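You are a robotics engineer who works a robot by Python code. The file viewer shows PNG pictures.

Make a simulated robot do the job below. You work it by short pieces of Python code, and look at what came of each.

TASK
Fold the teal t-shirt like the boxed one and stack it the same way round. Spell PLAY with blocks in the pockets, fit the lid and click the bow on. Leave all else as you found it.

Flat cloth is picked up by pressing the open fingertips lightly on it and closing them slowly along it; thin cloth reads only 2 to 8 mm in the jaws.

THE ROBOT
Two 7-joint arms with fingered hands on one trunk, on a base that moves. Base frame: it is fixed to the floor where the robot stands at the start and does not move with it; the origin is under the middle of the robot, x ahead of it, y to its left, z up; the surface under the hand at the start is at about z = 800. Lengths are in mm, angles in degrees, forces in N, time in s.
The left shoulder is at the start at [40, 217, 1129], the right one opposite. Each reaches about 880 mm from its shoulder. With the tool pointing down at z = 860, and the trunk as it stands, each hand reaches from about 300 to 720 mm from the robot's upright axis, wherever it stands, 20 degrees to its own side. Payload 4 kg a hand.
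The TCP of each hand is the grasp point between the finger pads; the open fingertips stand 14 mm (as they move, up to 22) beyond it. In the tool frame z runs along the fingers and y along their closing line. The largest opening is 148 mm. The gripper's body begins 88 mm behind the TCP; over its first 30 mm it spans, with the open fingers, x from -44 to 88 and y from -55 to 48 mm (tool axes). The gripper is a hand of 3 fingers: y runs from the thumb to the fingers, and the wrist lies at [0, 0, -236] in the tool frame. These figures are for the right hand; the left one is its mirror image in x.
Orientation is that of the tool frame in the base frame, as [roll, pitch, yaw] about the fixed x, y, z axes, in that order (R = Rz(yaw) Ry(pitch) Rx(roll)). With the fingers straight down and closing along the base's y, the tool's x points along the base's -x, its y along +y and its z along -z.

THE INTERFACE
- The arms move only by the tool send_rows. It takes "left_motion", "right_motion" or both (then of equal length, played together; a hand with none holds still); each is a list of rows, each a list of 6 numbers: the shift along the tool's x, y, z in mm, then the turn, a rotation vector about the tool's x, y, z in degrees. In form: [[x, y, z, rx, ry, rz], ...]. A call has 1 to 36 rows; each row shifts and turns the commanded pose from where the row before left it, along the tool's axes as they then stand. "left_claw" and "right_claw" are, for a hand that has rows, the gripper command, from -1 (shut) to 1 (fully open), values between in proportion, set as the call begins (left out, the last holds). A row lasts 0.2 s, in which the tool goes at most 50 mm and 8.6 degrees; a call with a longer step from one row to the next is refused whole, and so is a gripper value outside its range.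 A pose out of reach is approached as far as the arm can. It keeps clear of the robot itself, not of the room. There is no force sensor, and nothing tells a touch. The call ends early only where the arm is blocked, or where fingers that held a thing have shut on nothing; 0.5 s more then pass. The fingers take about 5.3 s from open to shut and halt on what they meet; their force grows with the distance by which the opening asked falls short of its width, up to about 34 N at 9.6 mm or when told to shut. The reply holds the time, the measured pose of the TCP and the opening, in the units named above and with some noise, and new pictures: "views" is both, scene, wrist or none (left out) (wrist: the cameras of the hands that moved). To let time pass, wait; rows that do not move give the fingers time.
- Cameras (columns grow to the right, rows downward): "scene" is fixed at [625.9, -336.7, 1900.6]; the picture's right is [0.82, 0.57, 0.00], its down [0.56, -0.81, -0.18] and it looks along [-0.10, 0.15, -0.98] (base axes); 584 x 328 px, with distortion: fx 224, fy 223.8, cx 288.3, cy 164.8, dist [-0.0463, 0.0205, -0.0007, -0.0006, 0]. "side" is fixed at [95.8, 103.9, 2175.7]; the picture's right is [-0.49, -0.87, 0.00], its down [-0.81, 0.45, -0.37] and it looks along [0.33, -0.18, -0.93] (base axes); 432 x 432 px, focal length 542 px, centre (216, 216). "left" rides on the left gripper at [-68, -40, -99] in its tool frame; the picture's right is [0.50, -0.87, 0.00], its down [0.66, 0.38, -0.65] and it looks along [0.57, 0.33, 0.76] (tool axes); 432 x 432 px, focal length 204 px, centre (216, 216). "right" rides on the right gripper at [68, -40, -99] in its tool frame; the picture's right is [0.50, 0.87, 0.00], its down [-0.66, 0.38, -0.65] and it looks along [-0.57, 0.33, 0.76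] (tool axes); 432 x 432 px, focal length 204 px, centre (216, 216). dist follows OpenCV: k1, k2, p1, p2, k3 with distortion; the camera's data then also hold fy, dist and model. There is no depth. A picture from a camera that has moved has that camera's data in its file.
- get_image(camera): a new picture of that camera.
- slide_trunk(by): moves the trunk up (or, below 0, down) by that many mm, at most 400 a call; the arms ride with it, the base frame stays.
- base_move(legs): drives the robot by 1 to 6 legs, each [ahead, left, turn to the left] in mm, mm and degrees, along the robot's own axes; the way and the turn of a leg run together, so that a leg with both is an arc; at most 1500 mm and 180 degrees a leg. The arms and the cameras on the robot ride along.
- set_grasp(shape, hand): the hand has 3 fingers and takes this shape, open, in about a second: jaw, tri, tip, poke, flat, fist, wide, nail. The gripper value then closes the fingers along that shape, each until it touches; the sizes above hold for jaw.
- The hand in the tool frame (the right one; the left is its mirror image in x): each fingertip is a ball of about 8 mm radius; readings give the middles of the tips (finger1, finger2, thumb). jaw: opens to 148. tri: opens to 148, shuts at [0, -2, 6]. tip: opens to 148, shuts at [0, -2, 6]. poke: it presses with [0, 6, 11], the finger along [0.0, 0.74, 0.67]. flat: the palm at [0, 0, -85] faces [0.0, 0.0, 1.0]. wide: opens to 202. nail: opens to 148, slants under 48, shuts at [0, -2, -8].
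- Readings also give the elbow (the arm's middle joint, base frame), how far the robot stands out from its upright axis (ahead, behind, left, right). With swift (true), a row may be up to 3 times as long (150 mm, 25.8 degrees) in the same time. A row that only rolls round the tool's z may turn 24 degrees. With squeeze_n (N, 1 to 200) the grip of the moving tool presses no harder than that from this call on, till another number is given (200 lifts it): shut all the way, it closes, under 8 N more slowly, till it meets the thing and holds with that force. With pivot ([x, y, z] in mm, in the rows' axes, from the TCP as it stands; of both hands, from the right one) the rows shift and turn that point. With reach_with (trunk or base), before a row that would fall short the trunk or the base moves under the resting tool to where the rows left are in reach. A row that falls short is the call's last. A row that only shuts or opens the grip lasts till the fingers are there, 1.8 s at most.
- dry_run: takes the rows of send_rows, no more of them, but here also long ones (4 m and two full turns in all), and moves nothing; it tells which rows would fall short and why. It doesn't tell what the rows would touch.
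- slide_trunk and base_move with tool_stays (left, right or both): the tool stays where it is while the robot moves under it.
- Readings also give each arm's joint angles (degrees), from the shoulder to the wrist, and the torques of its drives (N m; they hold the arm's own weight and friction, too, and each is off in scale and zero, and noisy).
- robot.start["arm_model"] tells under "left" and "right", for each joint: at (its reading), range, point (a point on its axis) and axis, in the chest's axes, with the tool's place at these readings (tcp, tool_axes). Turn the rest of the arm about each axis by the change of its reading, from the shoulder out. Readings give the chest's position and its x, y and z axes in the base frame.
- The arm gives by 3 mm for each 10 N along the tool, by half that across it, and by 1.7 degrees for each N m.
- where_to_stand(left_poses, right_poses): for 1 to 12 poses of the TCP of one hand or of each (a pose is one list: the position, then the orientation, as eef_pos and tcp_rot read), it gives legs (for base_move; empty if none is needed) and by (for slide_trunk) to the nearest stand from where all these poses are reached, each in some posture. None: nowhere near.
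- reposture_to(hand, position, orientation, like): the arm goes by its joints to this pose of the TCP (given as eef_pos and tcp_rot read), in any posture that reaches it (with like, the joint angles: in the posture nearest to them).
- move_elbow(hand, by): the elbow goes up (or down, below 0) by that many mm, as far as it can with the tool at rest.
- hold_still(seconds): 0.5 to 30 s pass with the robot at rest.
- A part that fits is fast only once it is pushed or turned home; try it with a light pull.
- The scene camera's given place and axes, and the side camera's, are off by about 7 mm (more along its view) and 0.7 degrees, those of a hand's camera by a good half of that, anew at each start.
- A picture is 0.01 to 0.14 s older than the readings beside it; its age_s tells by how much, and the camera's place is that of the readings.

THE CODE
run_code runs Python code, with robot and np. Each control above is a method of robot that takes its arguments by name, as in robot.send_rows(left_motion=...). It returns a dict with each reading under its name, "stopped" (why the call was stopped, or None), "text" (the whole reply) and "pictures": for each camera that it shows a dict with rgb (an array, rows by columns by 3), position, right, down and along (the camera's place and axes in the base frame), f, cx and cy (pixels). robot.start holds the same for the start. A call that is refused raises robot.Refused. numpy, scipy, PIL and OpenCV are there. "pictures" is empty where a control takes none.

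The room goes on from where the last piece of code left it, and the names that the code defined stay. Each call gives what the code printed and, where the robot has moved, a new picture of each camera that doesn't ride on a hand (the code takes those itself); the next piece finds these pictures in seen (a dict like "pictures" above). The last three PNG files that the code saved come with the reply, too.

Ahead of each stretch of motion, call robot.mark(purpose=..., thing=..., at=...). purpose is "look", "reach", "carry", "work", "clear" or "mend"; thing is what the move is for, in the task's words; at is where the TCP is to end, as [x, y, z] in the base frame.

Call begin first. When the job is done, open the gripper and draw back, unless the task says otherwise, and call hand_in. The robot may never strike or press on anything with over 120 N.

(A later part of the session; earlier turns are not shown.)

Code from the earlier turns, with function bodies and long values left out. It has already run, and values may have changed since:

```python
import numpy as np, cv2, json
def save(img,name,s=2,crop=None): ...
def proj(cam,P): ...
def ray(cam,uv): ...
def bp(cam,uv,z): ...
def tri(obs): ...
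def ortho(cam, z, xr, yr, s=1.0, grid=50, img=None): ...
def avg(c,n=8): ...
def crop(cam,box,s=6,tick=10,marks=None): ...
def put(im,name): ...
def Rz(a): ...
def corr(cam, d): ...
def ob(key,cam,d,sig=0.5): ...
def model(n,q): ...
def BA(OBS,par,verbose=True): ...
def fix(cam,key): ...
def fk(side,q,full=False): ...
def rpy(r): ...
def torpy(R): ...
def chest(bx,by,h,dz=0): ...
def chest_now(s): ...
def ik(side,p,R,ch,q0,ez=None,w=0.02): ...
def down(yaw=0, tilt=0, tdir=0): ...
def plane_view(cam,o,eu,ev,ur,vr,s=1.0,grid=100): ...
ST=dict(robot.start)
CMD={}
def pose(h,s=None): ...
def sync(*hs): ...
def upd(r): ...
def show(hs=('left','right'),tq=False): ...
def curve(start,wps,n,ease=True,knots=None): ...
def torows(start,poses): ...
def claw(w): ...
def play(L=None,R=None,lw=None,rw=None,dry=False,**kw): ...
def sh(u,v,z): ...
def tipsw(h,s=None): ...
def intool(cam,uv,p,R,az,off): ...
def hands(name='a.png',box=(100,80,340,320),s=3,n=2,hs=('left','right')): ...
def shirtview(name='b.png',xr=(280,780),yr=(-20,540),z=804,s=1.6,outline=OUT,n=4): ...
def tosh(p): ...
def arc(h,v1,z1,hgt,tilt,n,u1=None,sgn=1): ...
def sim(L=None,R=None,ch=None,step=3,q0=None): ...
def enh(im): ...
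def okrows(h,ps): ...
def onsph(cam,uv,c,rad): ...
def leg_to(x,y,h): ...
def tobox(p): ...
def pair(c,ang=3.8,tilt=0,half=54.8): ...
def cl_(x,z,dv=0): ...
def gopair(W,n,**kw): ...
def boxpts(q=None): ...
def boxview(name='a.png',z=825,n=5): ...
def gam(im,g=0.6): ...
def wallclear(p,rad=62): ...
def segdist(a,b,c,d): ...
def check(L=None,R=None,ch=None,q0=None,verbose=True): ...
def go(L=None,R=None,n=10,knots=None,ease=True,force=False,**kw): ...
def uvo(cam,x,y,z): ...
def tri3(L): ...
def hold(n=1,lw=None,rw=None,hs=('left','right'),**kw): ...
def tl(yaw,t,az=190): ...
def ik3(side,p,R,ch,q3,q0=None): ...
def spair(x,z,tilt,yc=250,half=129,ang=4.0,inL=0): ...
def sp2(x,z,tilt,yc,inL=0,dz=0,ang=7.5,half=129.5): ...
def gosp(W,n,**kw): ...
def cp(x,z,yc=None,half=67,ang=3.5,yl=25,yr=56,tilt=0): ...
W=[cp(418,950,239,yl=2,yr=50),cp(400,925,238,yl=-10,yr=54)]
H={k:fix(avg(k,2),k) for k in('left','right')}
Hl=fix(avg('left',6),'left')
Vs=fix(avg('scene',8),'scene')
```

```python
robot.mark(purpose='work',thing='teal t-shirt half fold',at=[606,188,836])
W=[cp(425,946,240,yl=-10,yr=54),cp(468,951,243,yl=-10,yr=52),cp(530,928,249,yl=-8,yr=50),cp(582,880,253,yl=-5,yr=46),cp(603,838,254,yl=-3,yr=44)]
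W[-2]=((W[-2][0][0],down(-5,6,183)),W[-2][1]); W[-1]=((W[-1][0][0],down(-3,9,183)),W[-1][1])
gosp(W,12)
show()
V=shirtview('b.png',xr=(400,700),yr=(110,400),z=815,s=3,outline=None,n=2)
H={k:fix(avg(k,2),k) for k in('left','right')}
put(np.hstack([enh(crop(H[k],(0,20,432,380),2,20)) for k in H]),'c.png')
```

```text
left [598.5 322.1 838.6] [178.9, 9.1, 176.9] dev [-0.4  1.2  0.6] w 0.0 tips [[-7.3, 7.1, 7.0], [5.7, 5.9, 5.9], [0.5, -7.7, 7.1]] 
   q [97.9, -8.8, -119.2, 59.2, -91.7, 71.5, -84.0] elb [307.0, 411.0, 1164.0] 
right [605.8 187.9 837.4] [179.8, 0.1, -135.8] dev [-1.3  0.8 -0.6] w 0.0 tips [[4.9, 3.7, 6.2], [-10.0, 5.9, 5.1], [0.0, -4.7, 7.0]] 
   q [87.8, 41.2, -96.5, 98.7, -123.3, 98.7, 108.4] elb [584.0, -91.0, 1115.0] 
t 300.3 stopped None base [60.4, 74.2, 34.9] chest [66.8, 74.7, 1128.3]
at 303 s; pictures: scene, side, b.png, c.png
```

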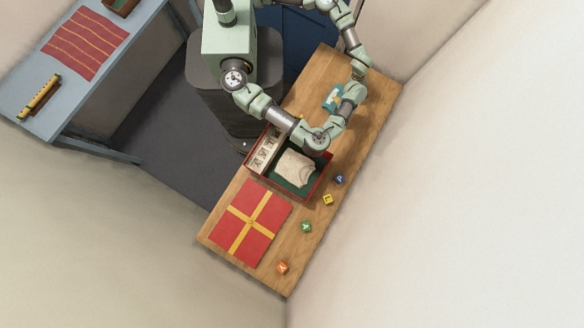

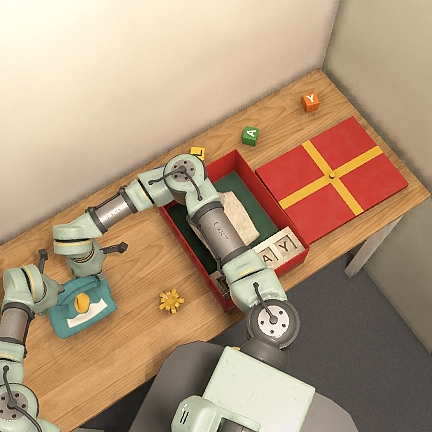

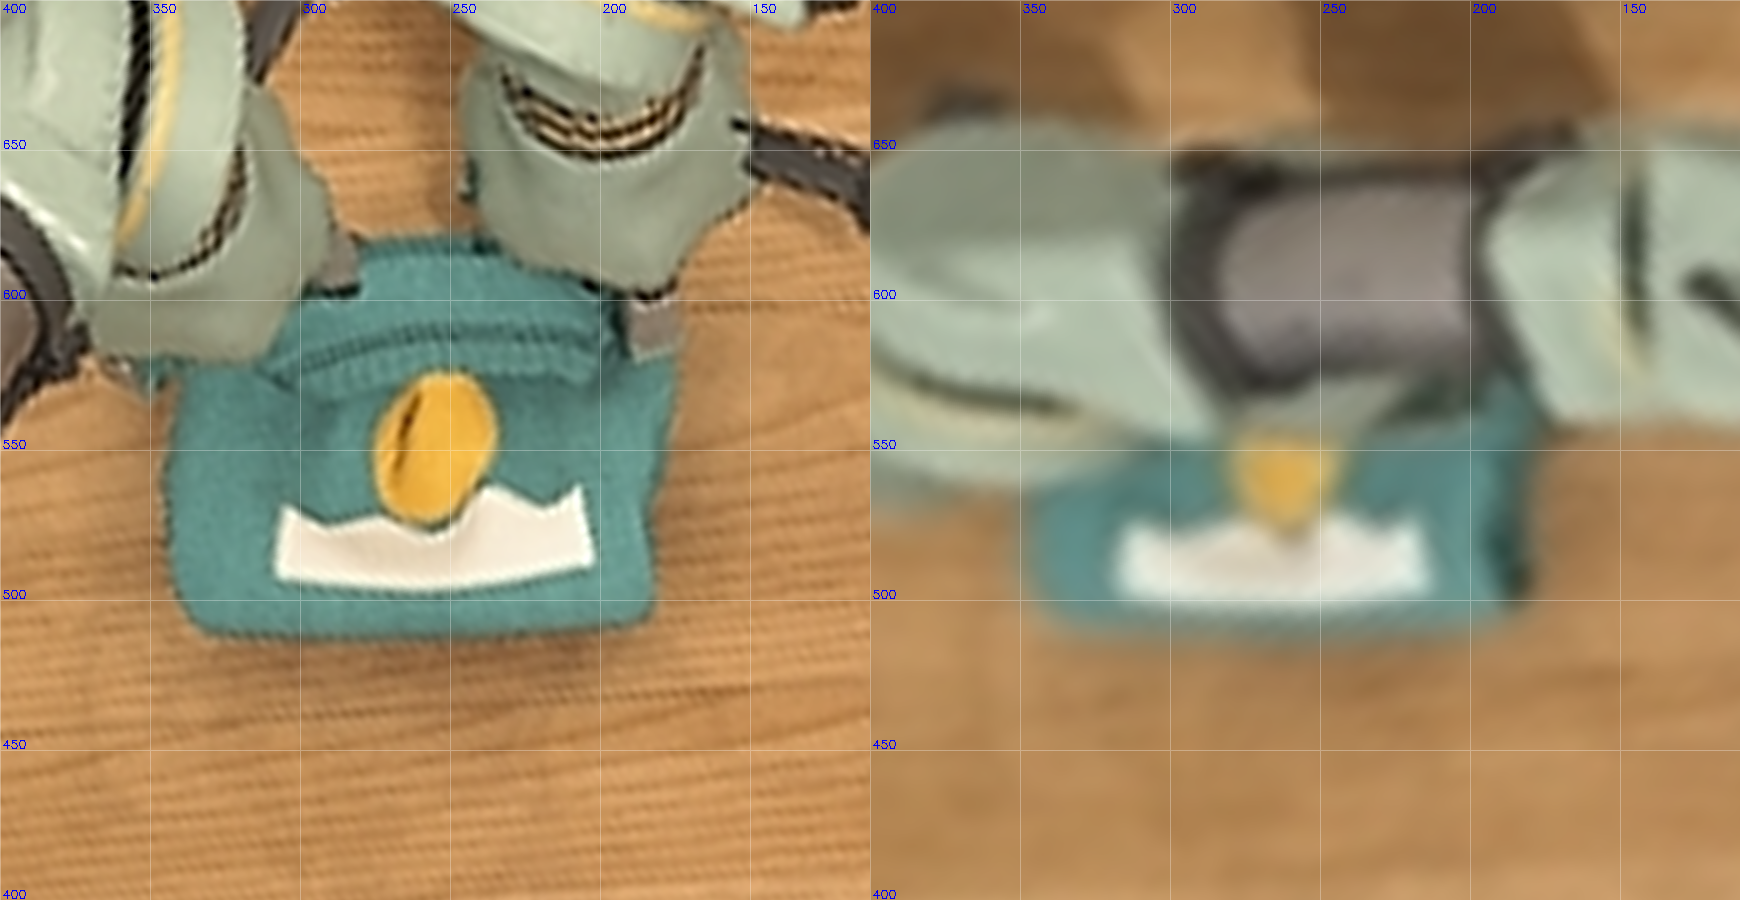

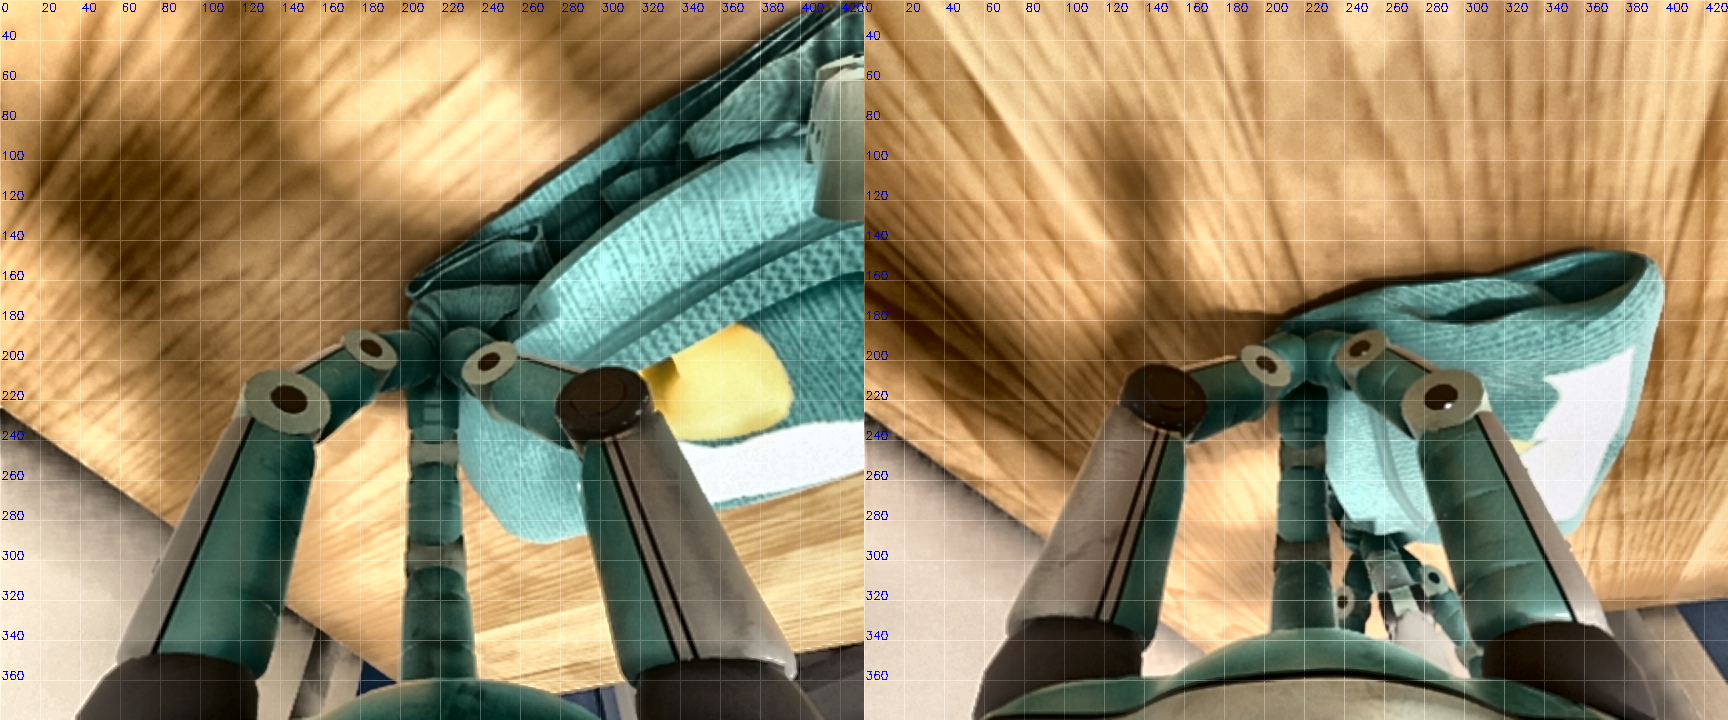

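```python
robot.mark(purpose='clear',thing='teal t-shirt',at=[615,150,900])
hold(2,lw=26,rw=26)
go(L=[((603,326,868),down(-3,12,183)),((590,350,900),down(-3,12,183))],R=[((614,184,868),down(44)),((618,155,900),down(50))],n=5)
show()
V=shirtview('b.png',xr=(400,700),yr=(110,400),z=825,s=3,outline=None,n=3)
H={k:fix(avg(k,2),k) for k in('left','right')}
put(np.hstack([enh(crop(H[k],(0,20,432,380),2,20)) for k in H]),'c.png')
```

```text
left [589.6 350.4 900.4] [178.7, 12.1, 176.8] dev [-0.4  0.4  0.4] w 25.9 tips [[-17.4, 10.4, 6.1], [18.7, 10.3, 6.7], [0.2, -20.8, 6.1]] 
   q [104.9, -2.3, -117.1, 67.5, -91.4, 71.8, -83.2] elb [284.0, 443.0, 1210.0] 
right [617.1 155.3 899.6] [180.0, 0.2, -129.8] dev [-0.9  0.3 -0.4] w 26.7 tips [[18.5, 9.9, 5.9], [-17.9, 10.8, 6.2], [-0.2, -21.6, 5.8]] 
   q [95.9, 46.4, -97.0, 101.7, -119.7, 104.3, 97.1] elb [581.0, -124.0, 1154.0] 
t 306.7 stopped None base [60.4, 74.2, 34.9] chest [66.5, 74.6, 1128.3]
at 307 s; pictures: scene, side, b.png, c.png
```

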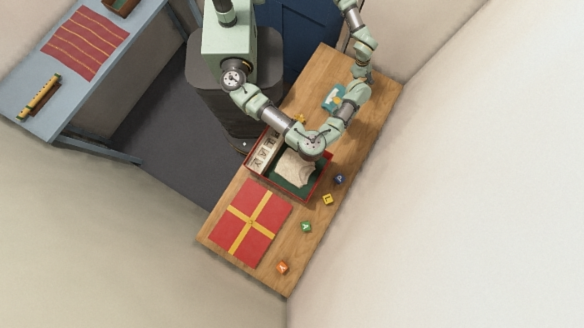

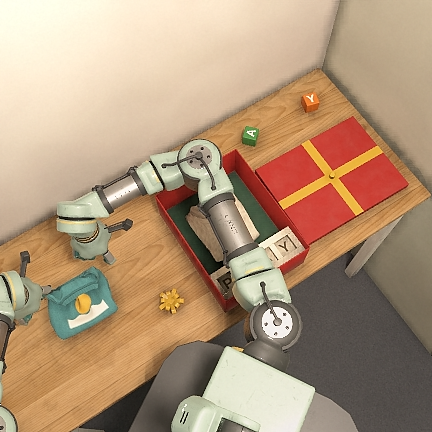

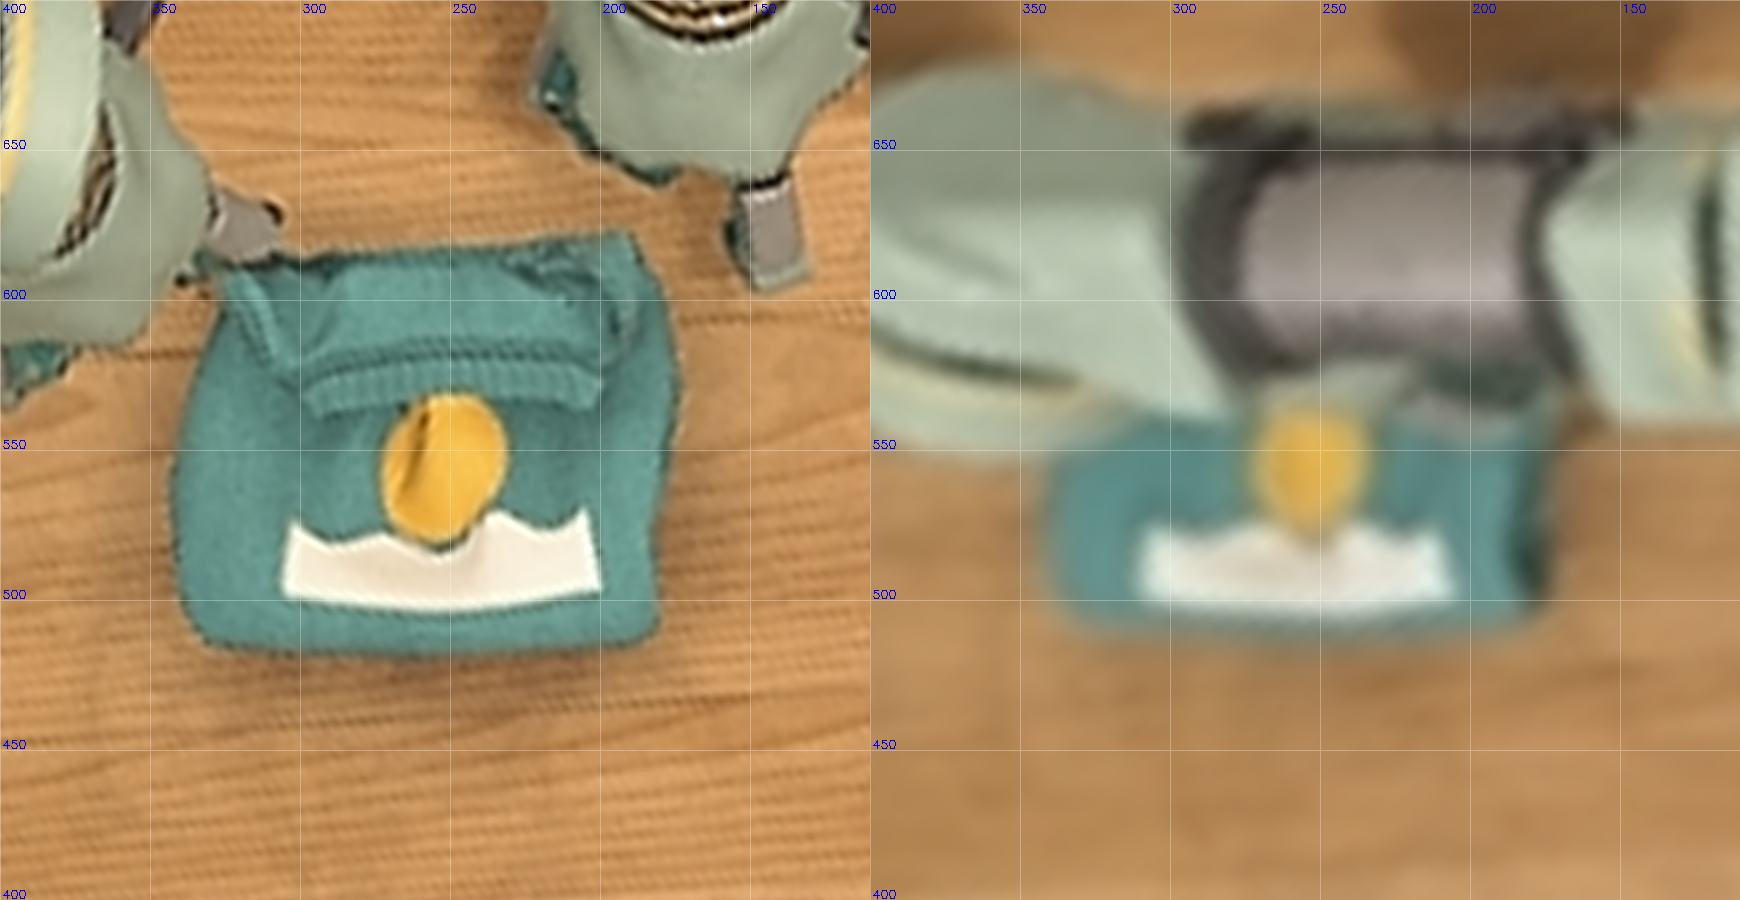

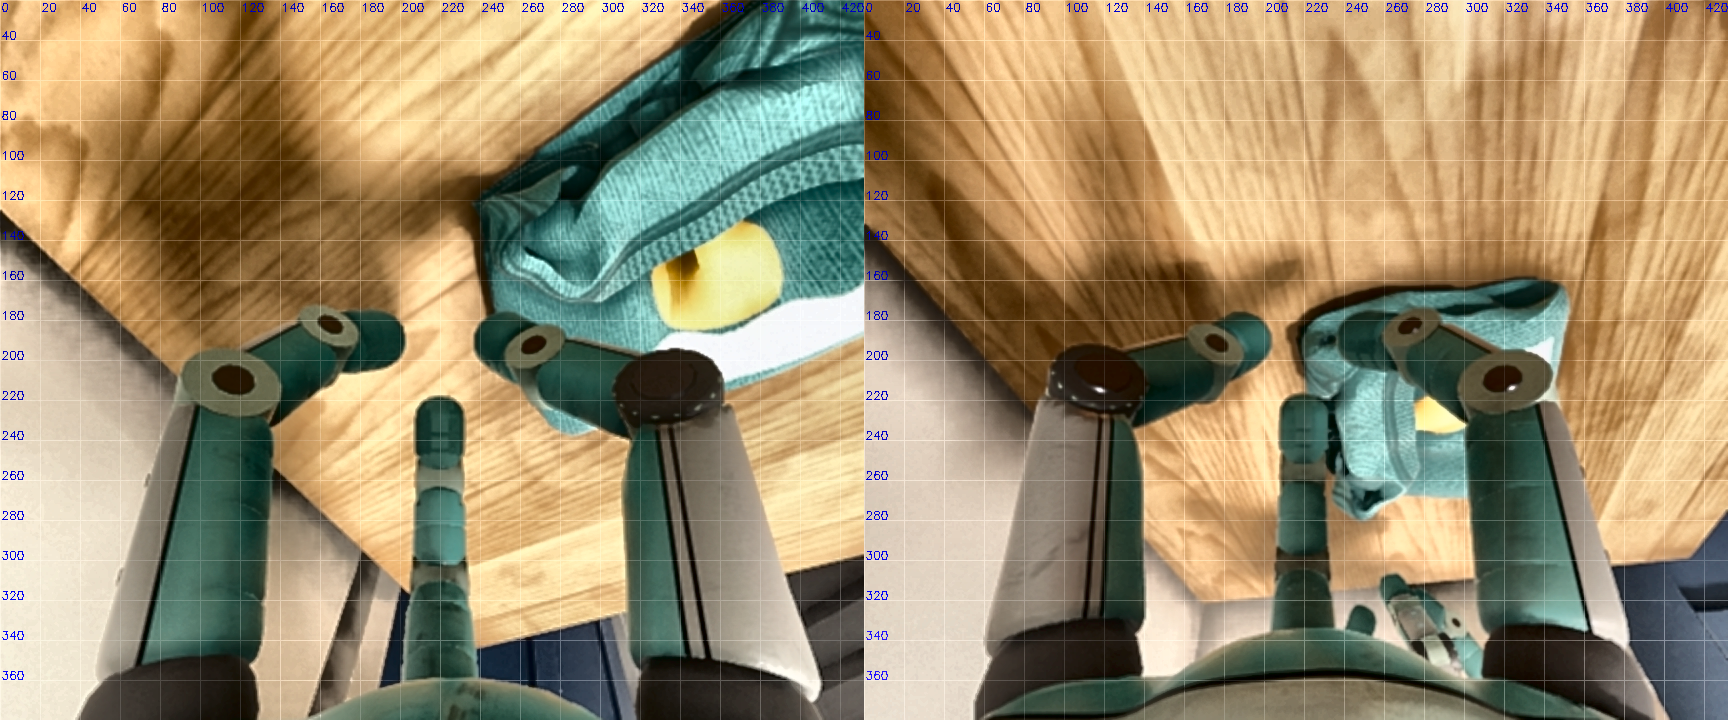

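```python
H={k:fix(avg(k,6),k) for k in('left','right')}; S=V['side']
put(np.hstack([enh(crop(H['left'],(230,20,432,240),4,10)),enh(crop(H['right'],(205,145,365,292),6,10))[:880]]),'a.png')
put(np.hstack([enh(ortho(H[k],840,(470,660),(160,350),4.5,grid=10)) for k in H]),'b.png')
put(enh(ortho(S,840,(470,660),(160,350),4.5,grid=10)),'d.png')
```

```text
at 307 s; pictures: a.png, b.png, d.png
```

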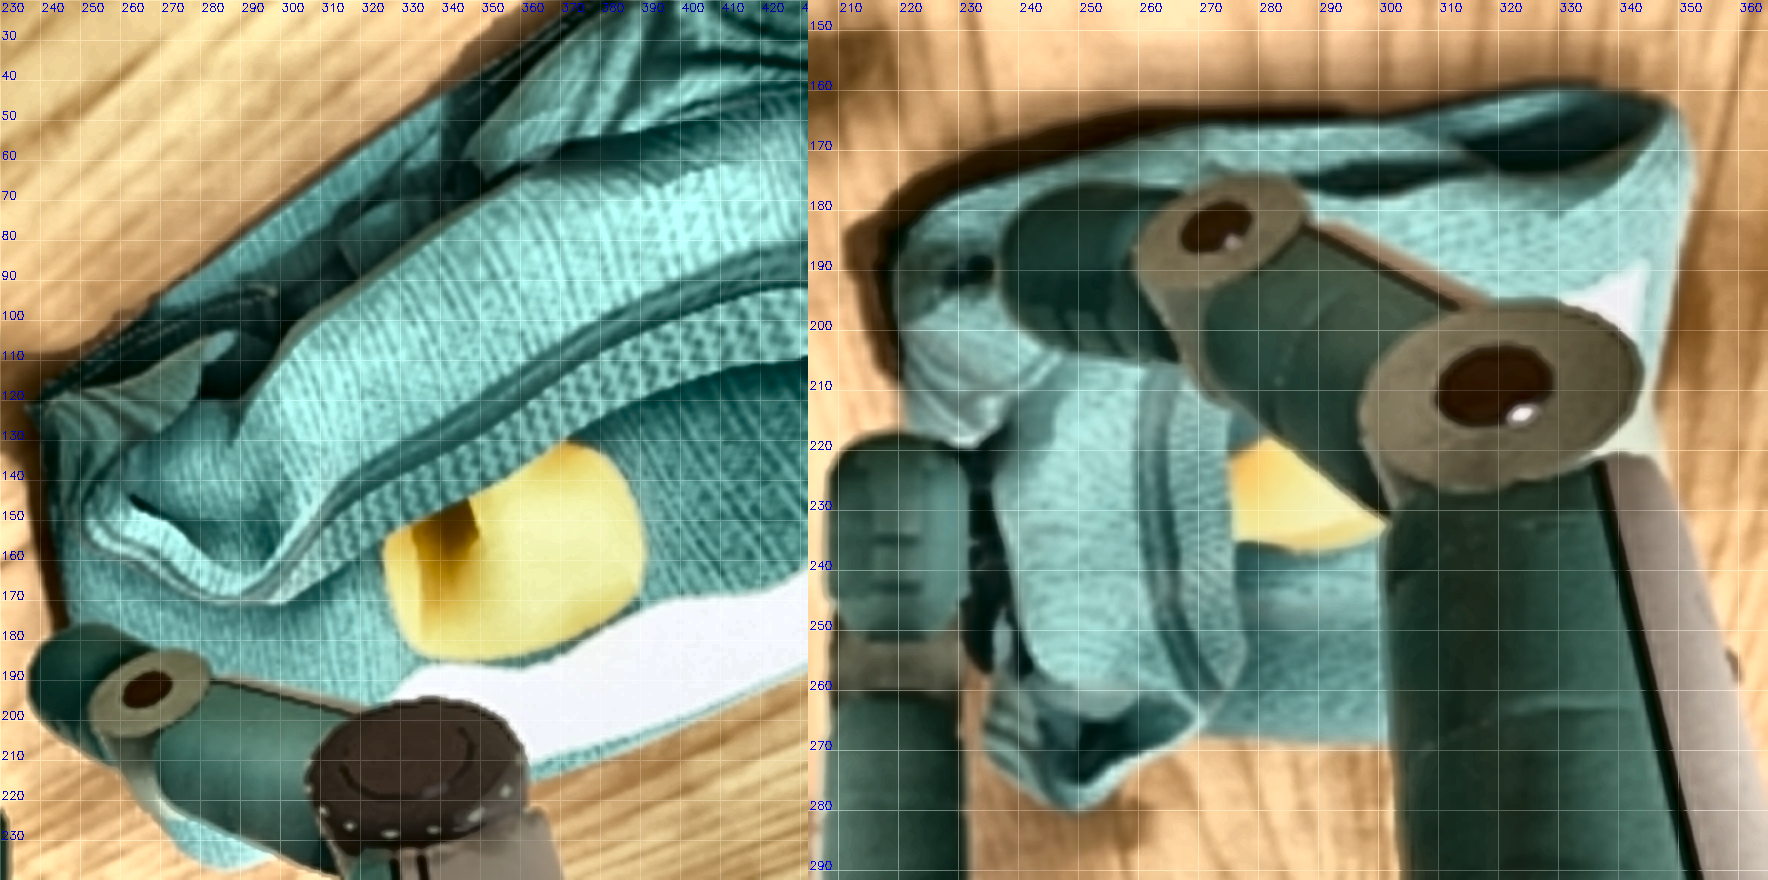

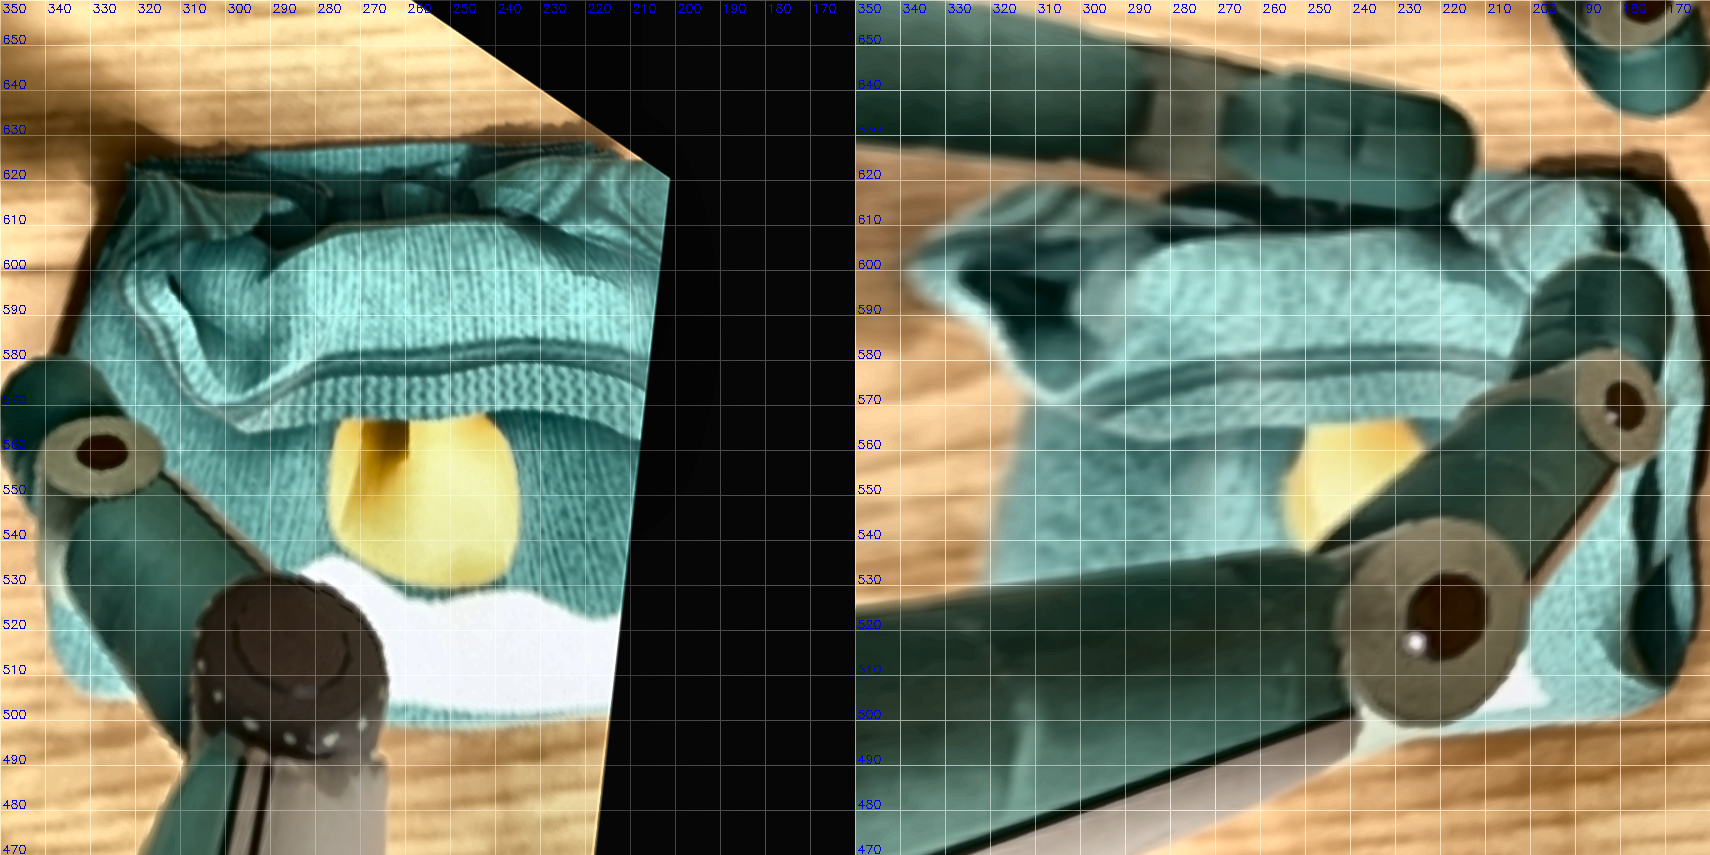

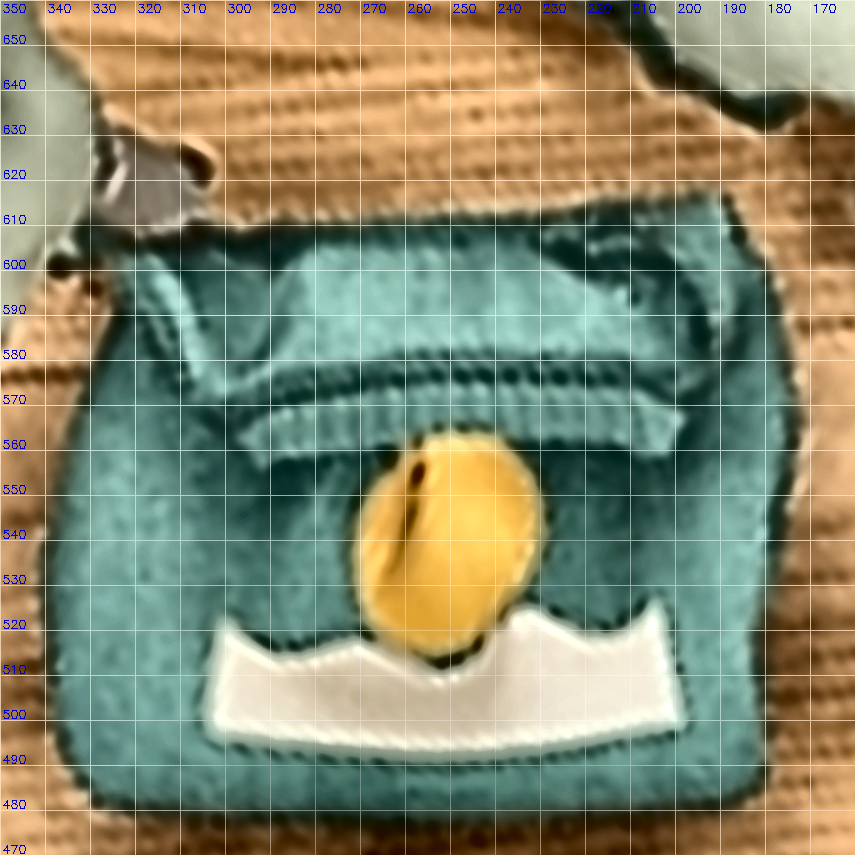

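```python
RS=down(93,32,185); ax=RS[:,2]
c1=np.array([560,251,834.5])-6*ax; c2=np.array([576,252,834.5])-6*ax
robot.mark(purpose='mend',thing='teal t-shirt collar',at=c2.tolist())
WR=[((560,215,895),down(78,20,185)),(c1-30*ax,RS),(c1,RS),(c2,RS)]
WL=[((585,388,905),down(0,12,183))]
go(L=WL,R=WR,n=12,dry=True)
go(L=WL,R=WR,n=12,rw=38)
show(); print(tipsw('right'))
H={k:fix(avg(k,2),k) for k in('left','right')}
put(np.hstack([enh(crop(H['right'],(100,80,340,300),4,20)),enh(crop(H['left'],(212,0,432,220),4,20))]),'a.png')
```

```text
check: wall 48 arm-arm 142 err 0.0 elbow z 1155 joint margin 10 {'left': ([104, 1, -117, 65, -90, 73, -86], [276, 460, 1206]), 'right': ([97, 23, -117, 114, -153, 101, 98], [571, 18, 1155])}
DRY every row is in reach
left fingertips at the last pose, as now bent (base frame): [[604.0, 400.0, 904.0], [567.0, 399.0, 896.0], [586.0, 368.0, 900.0]]
right fingertips at the last pose, as now bent (base frame): [[568.0, 233.0, 828.0], [565.0, 270.0, 828.0], [593.0, 253.0, 845.0]]
left [584.  388.9 905.9] [179.2, 11.8, 179.9] dev [-1.   0.9  0.9] w 25.9 tips [[-17.4, 10.4, 6.1], [18.7, 10.3, 6.7], [0.2, -20.8, 6.1]] 
   q [105.2, 1.1, -117.5, 66.8, -90.7, 72.8, -85.1] elb [272.0, 462.0, 1212.0] 
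right [572.1 252.7 838.9] [-148.0, 1.0, -86.6] dev [-0.7  1.  -0.7] w 38.6 tips [[22.6, 14.1, 6.6], [-23.4, 13.9, 6.2], [0.2, -27.4, 5.8]] 
   q [97.5, 23.1, -117.3, 115.5, -152.9, 101.4, 99.8] elb [569.0, 20.0, 1161.0] 
t 310.2 stopped None base [60.4, 74.2, 34.9] chest [66.4, 75.6, 1128.0]
[[564.98147307 229.86916701 825.43858702]
 [562.21197266 275.77093711 826.686533  ]
 [598.38553634 253.89346855 848.49615611]]
at 310 s; pictures: scene, side, a.png
```

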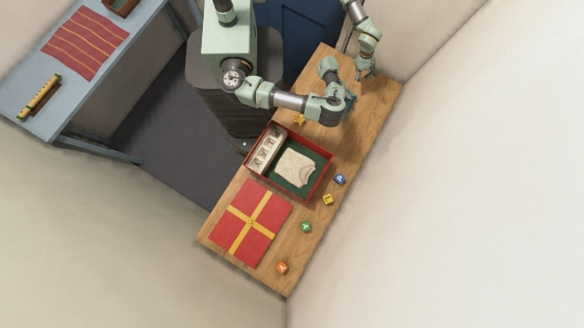

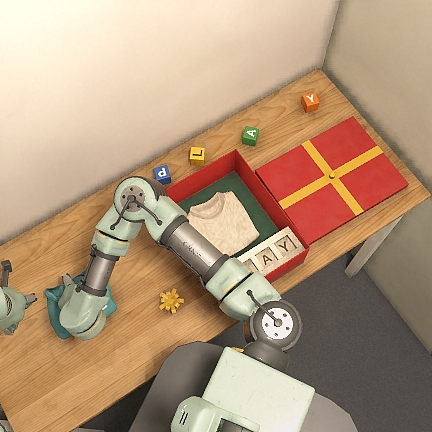

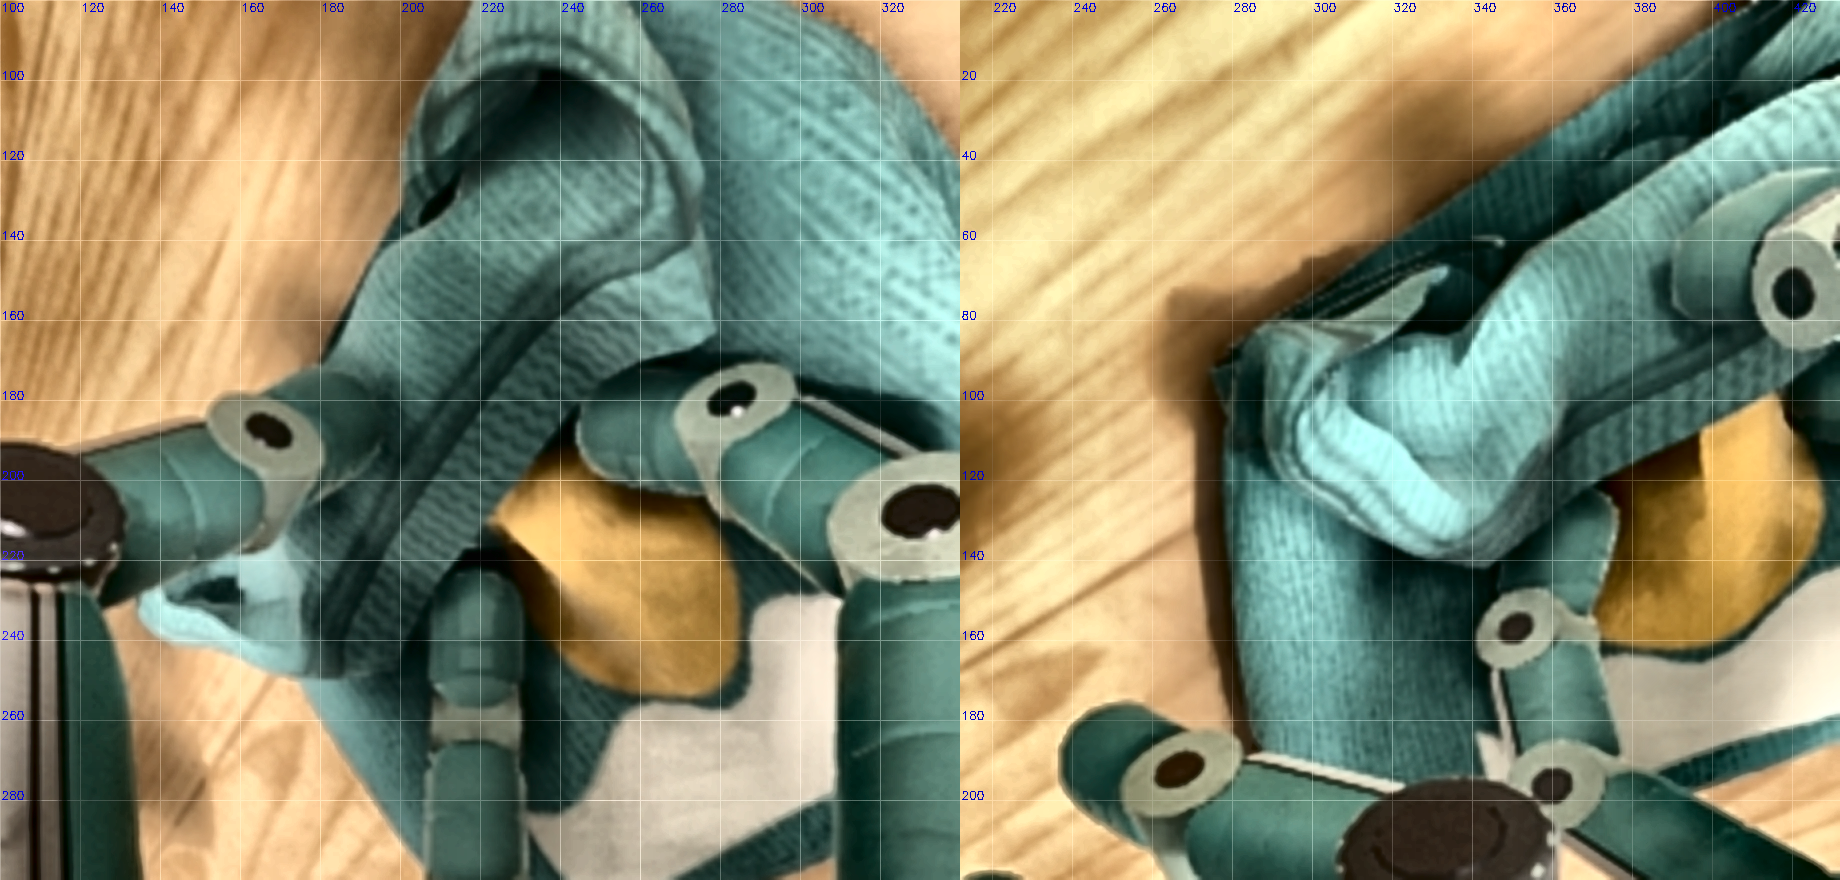

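```python
go(R=[(CMD['right'][0]+[8,0,4],RS)],n=2)
hold(1,rw=0,hs=('right',),squeeze_n=8)
print(ST['right_grip_width'],ST['right_fingertips'])
go(R=[((588,253,862),down(93,28,185)),((604,254,874),down(93,22,185))],n=4)
H={k:fix(avg(k,2),k) for k in('left','right')}
put(np.hstack([enh(crop(H['right'],(100,80,340,300),4,20)),enh(crop(H['left'],(212,0,432,220),4,20))]),'a.png')
```

```text
0.0 [[7.7, 3.8, 8.9], [-7.3, 5.2, 8.7], [0.2, -9.9, 8.1]]
at 315 s; pictures: scene, side, a.png
```

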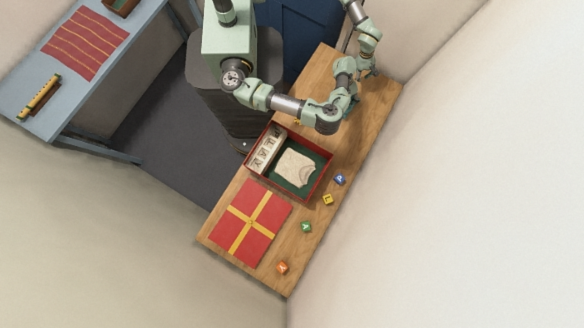

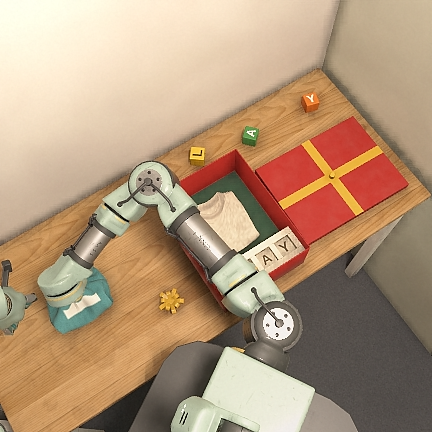

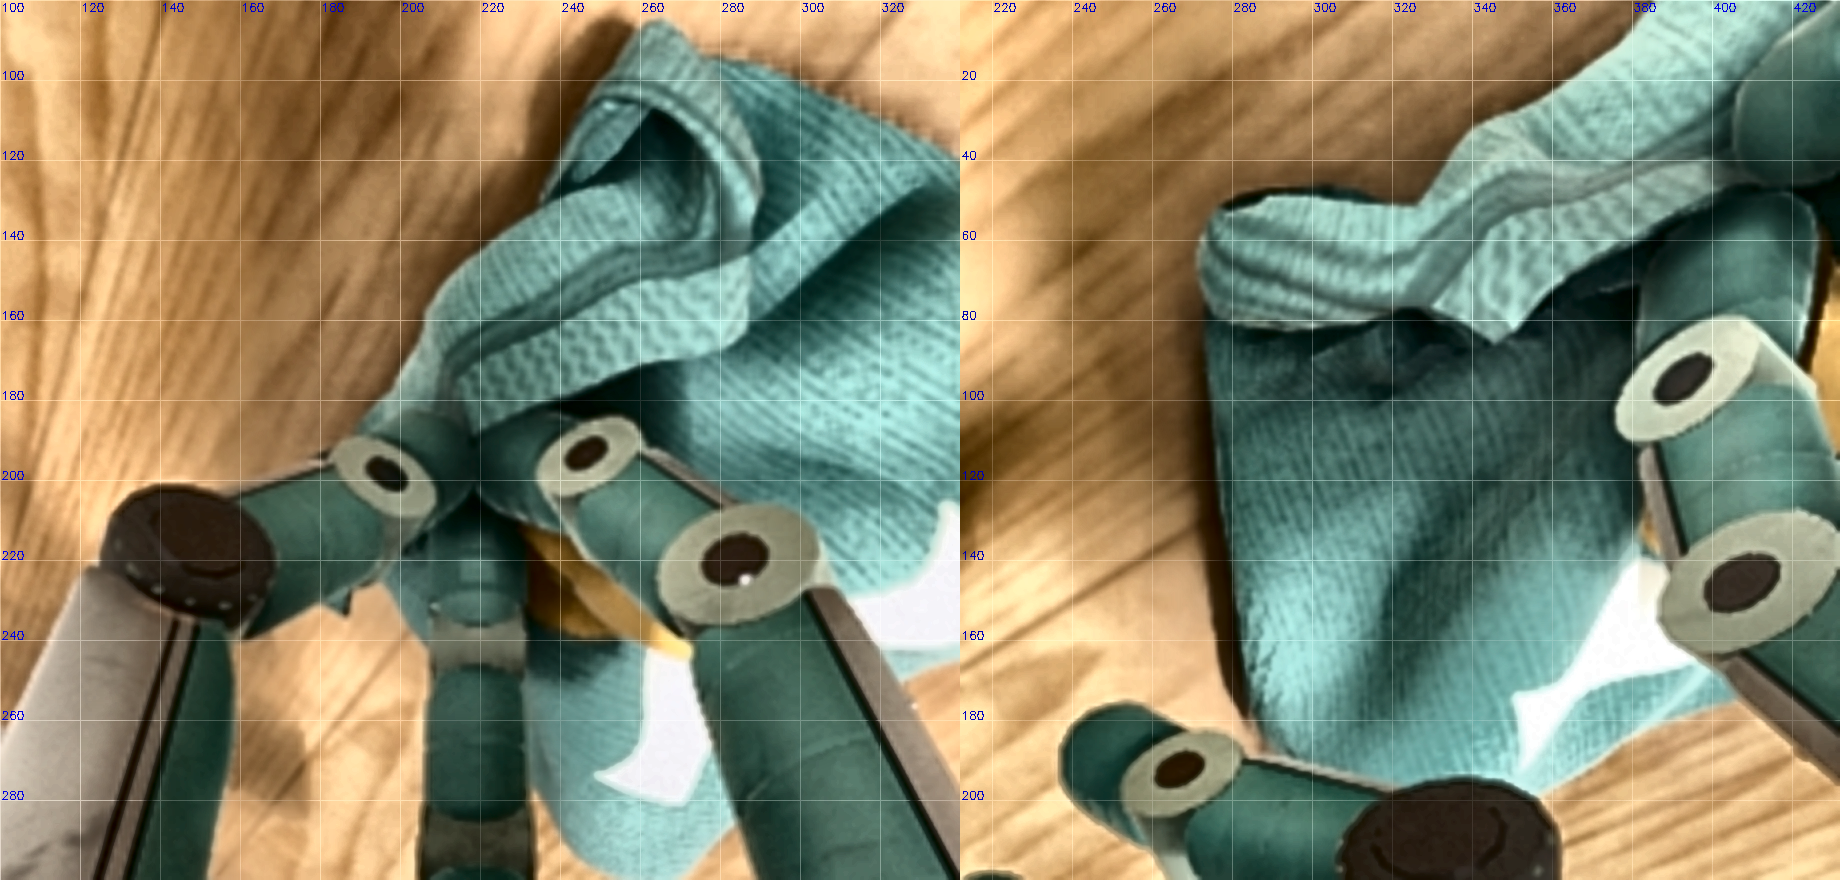

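```python
go(R=[((630,255,864),down(93,6,185)),((647,256,840),down(93,-14,185))],n=6)
H={k:fix(avg(k,1),k) for k in('left','right')}
put(np.hstack([enh(crop(H['right'],(100,80,400,380),3,20)),enh(crop(H['left'],(132,0,432,300),3,20))]),'a.png')
V=shirtview('b.png',xr=(420,720),yr=(110,400),z=825,s=3,outline=None,n=2)
```

```text
at 318 s; pictures: scene, side, a.png, b.png
```

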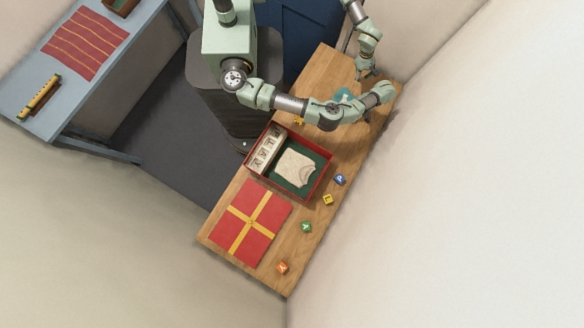

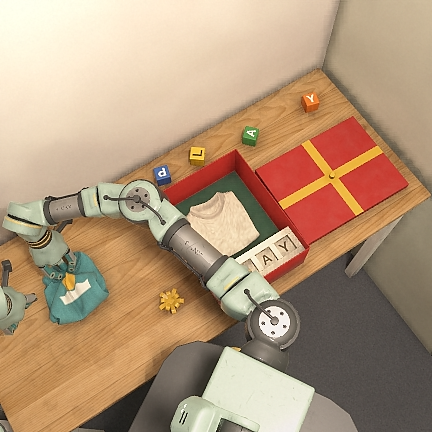

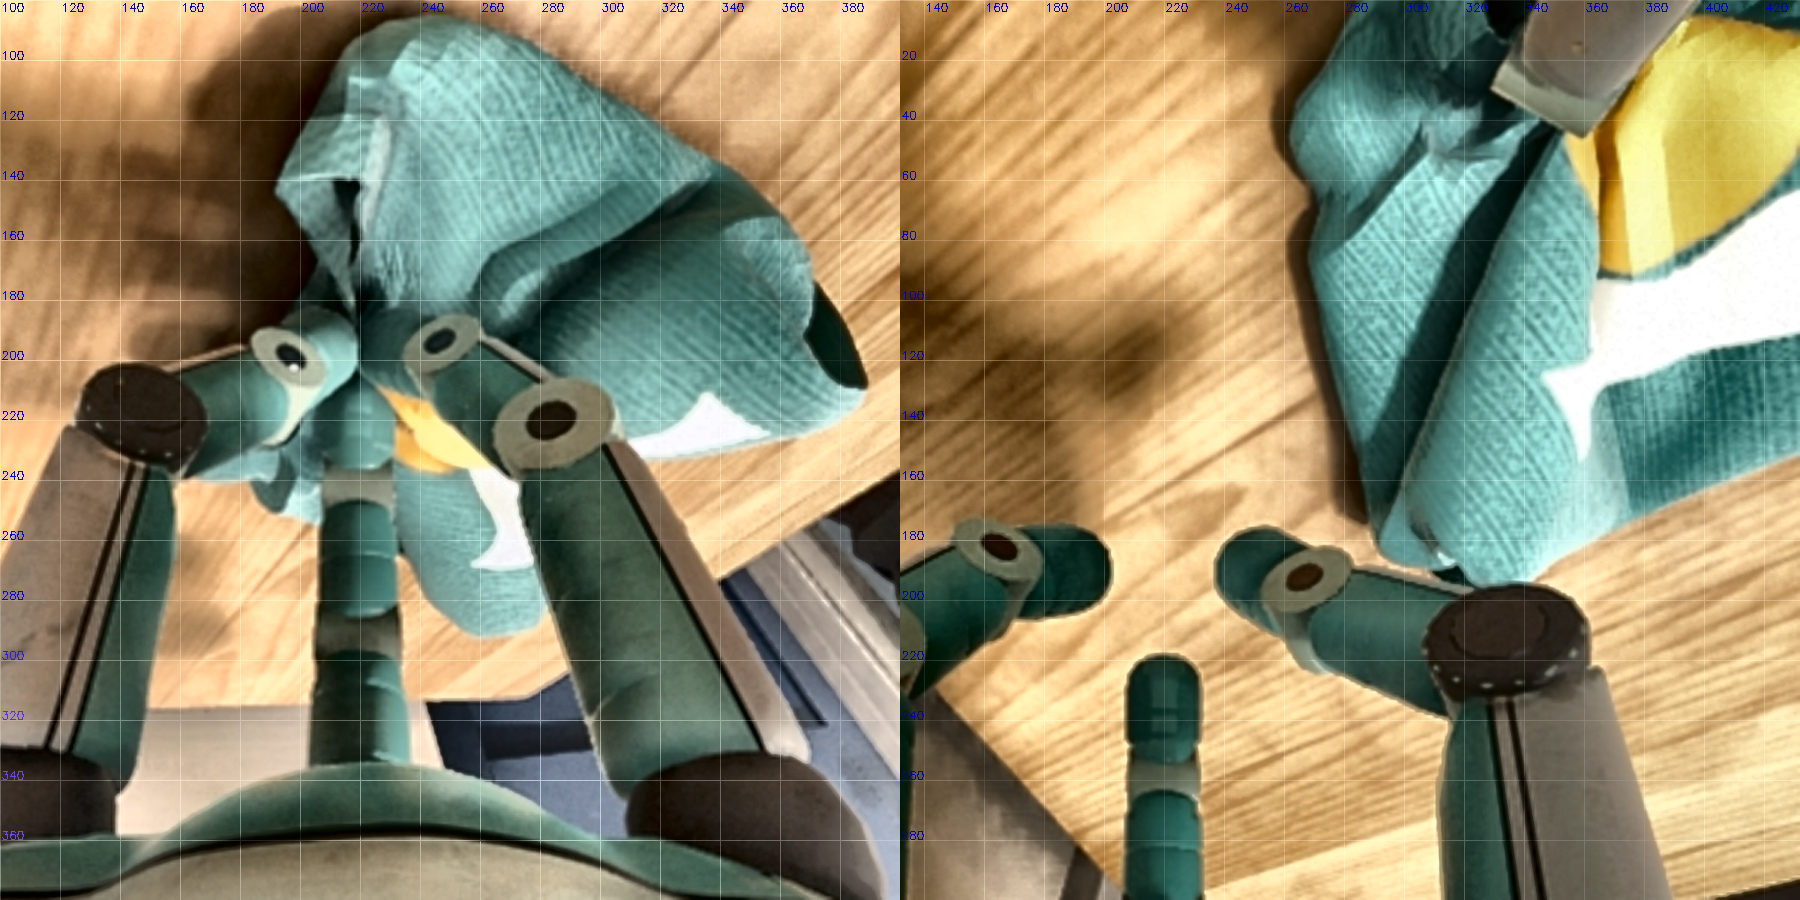

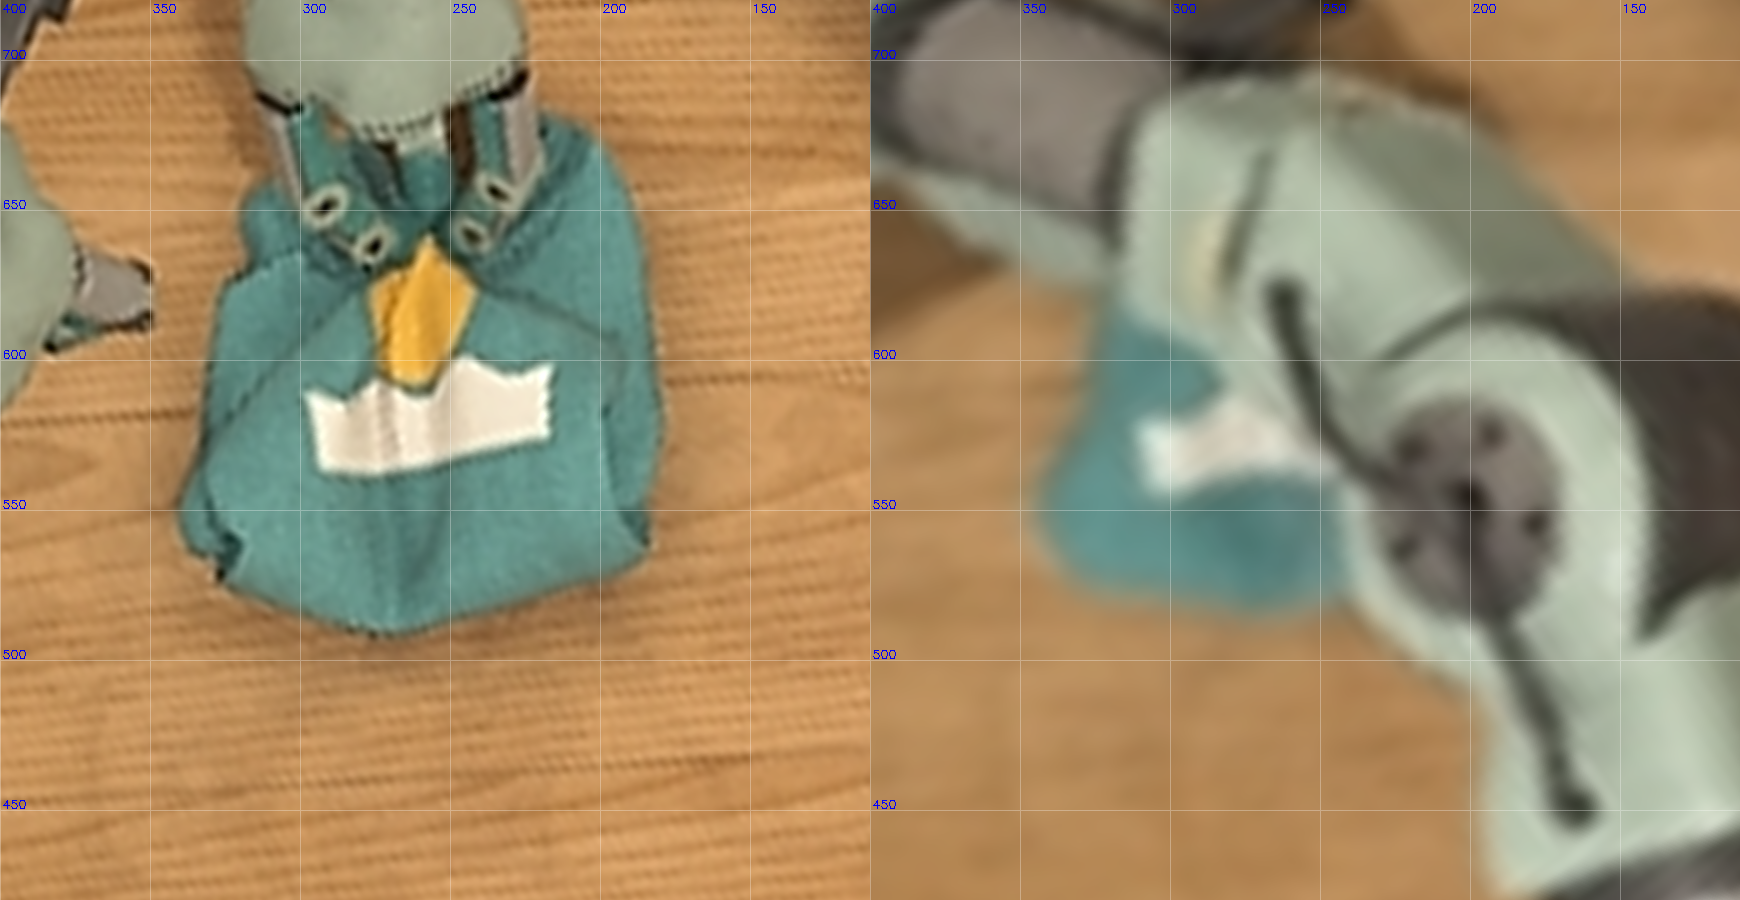

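```python
robot.mark(purpose='mend',thing='teal t-shirt collar',at=[566,252,842])
go(R=[((628,255,866),down(93,4,185)),((596,254,880),down(93,16,185)),((570,252,866),down(93,24,185)),((562,252,842),down(93,26,185))],n=9)
H={k:fix(avg(k,1),k) for k in('left','right')}
put(np.hstack([enh(crop(H['right'],(100,80,400,380),3,20)),enh(crop(H['left'],(132,0,432,300),3,20))]),'a.png')
V=shirtview('b.png',xr=(420,720),yr=(110,400),z=825,s=3,outline=None,n=2)
```

```text
at 321 s; pictures: scene, side, a.png, b.png
```

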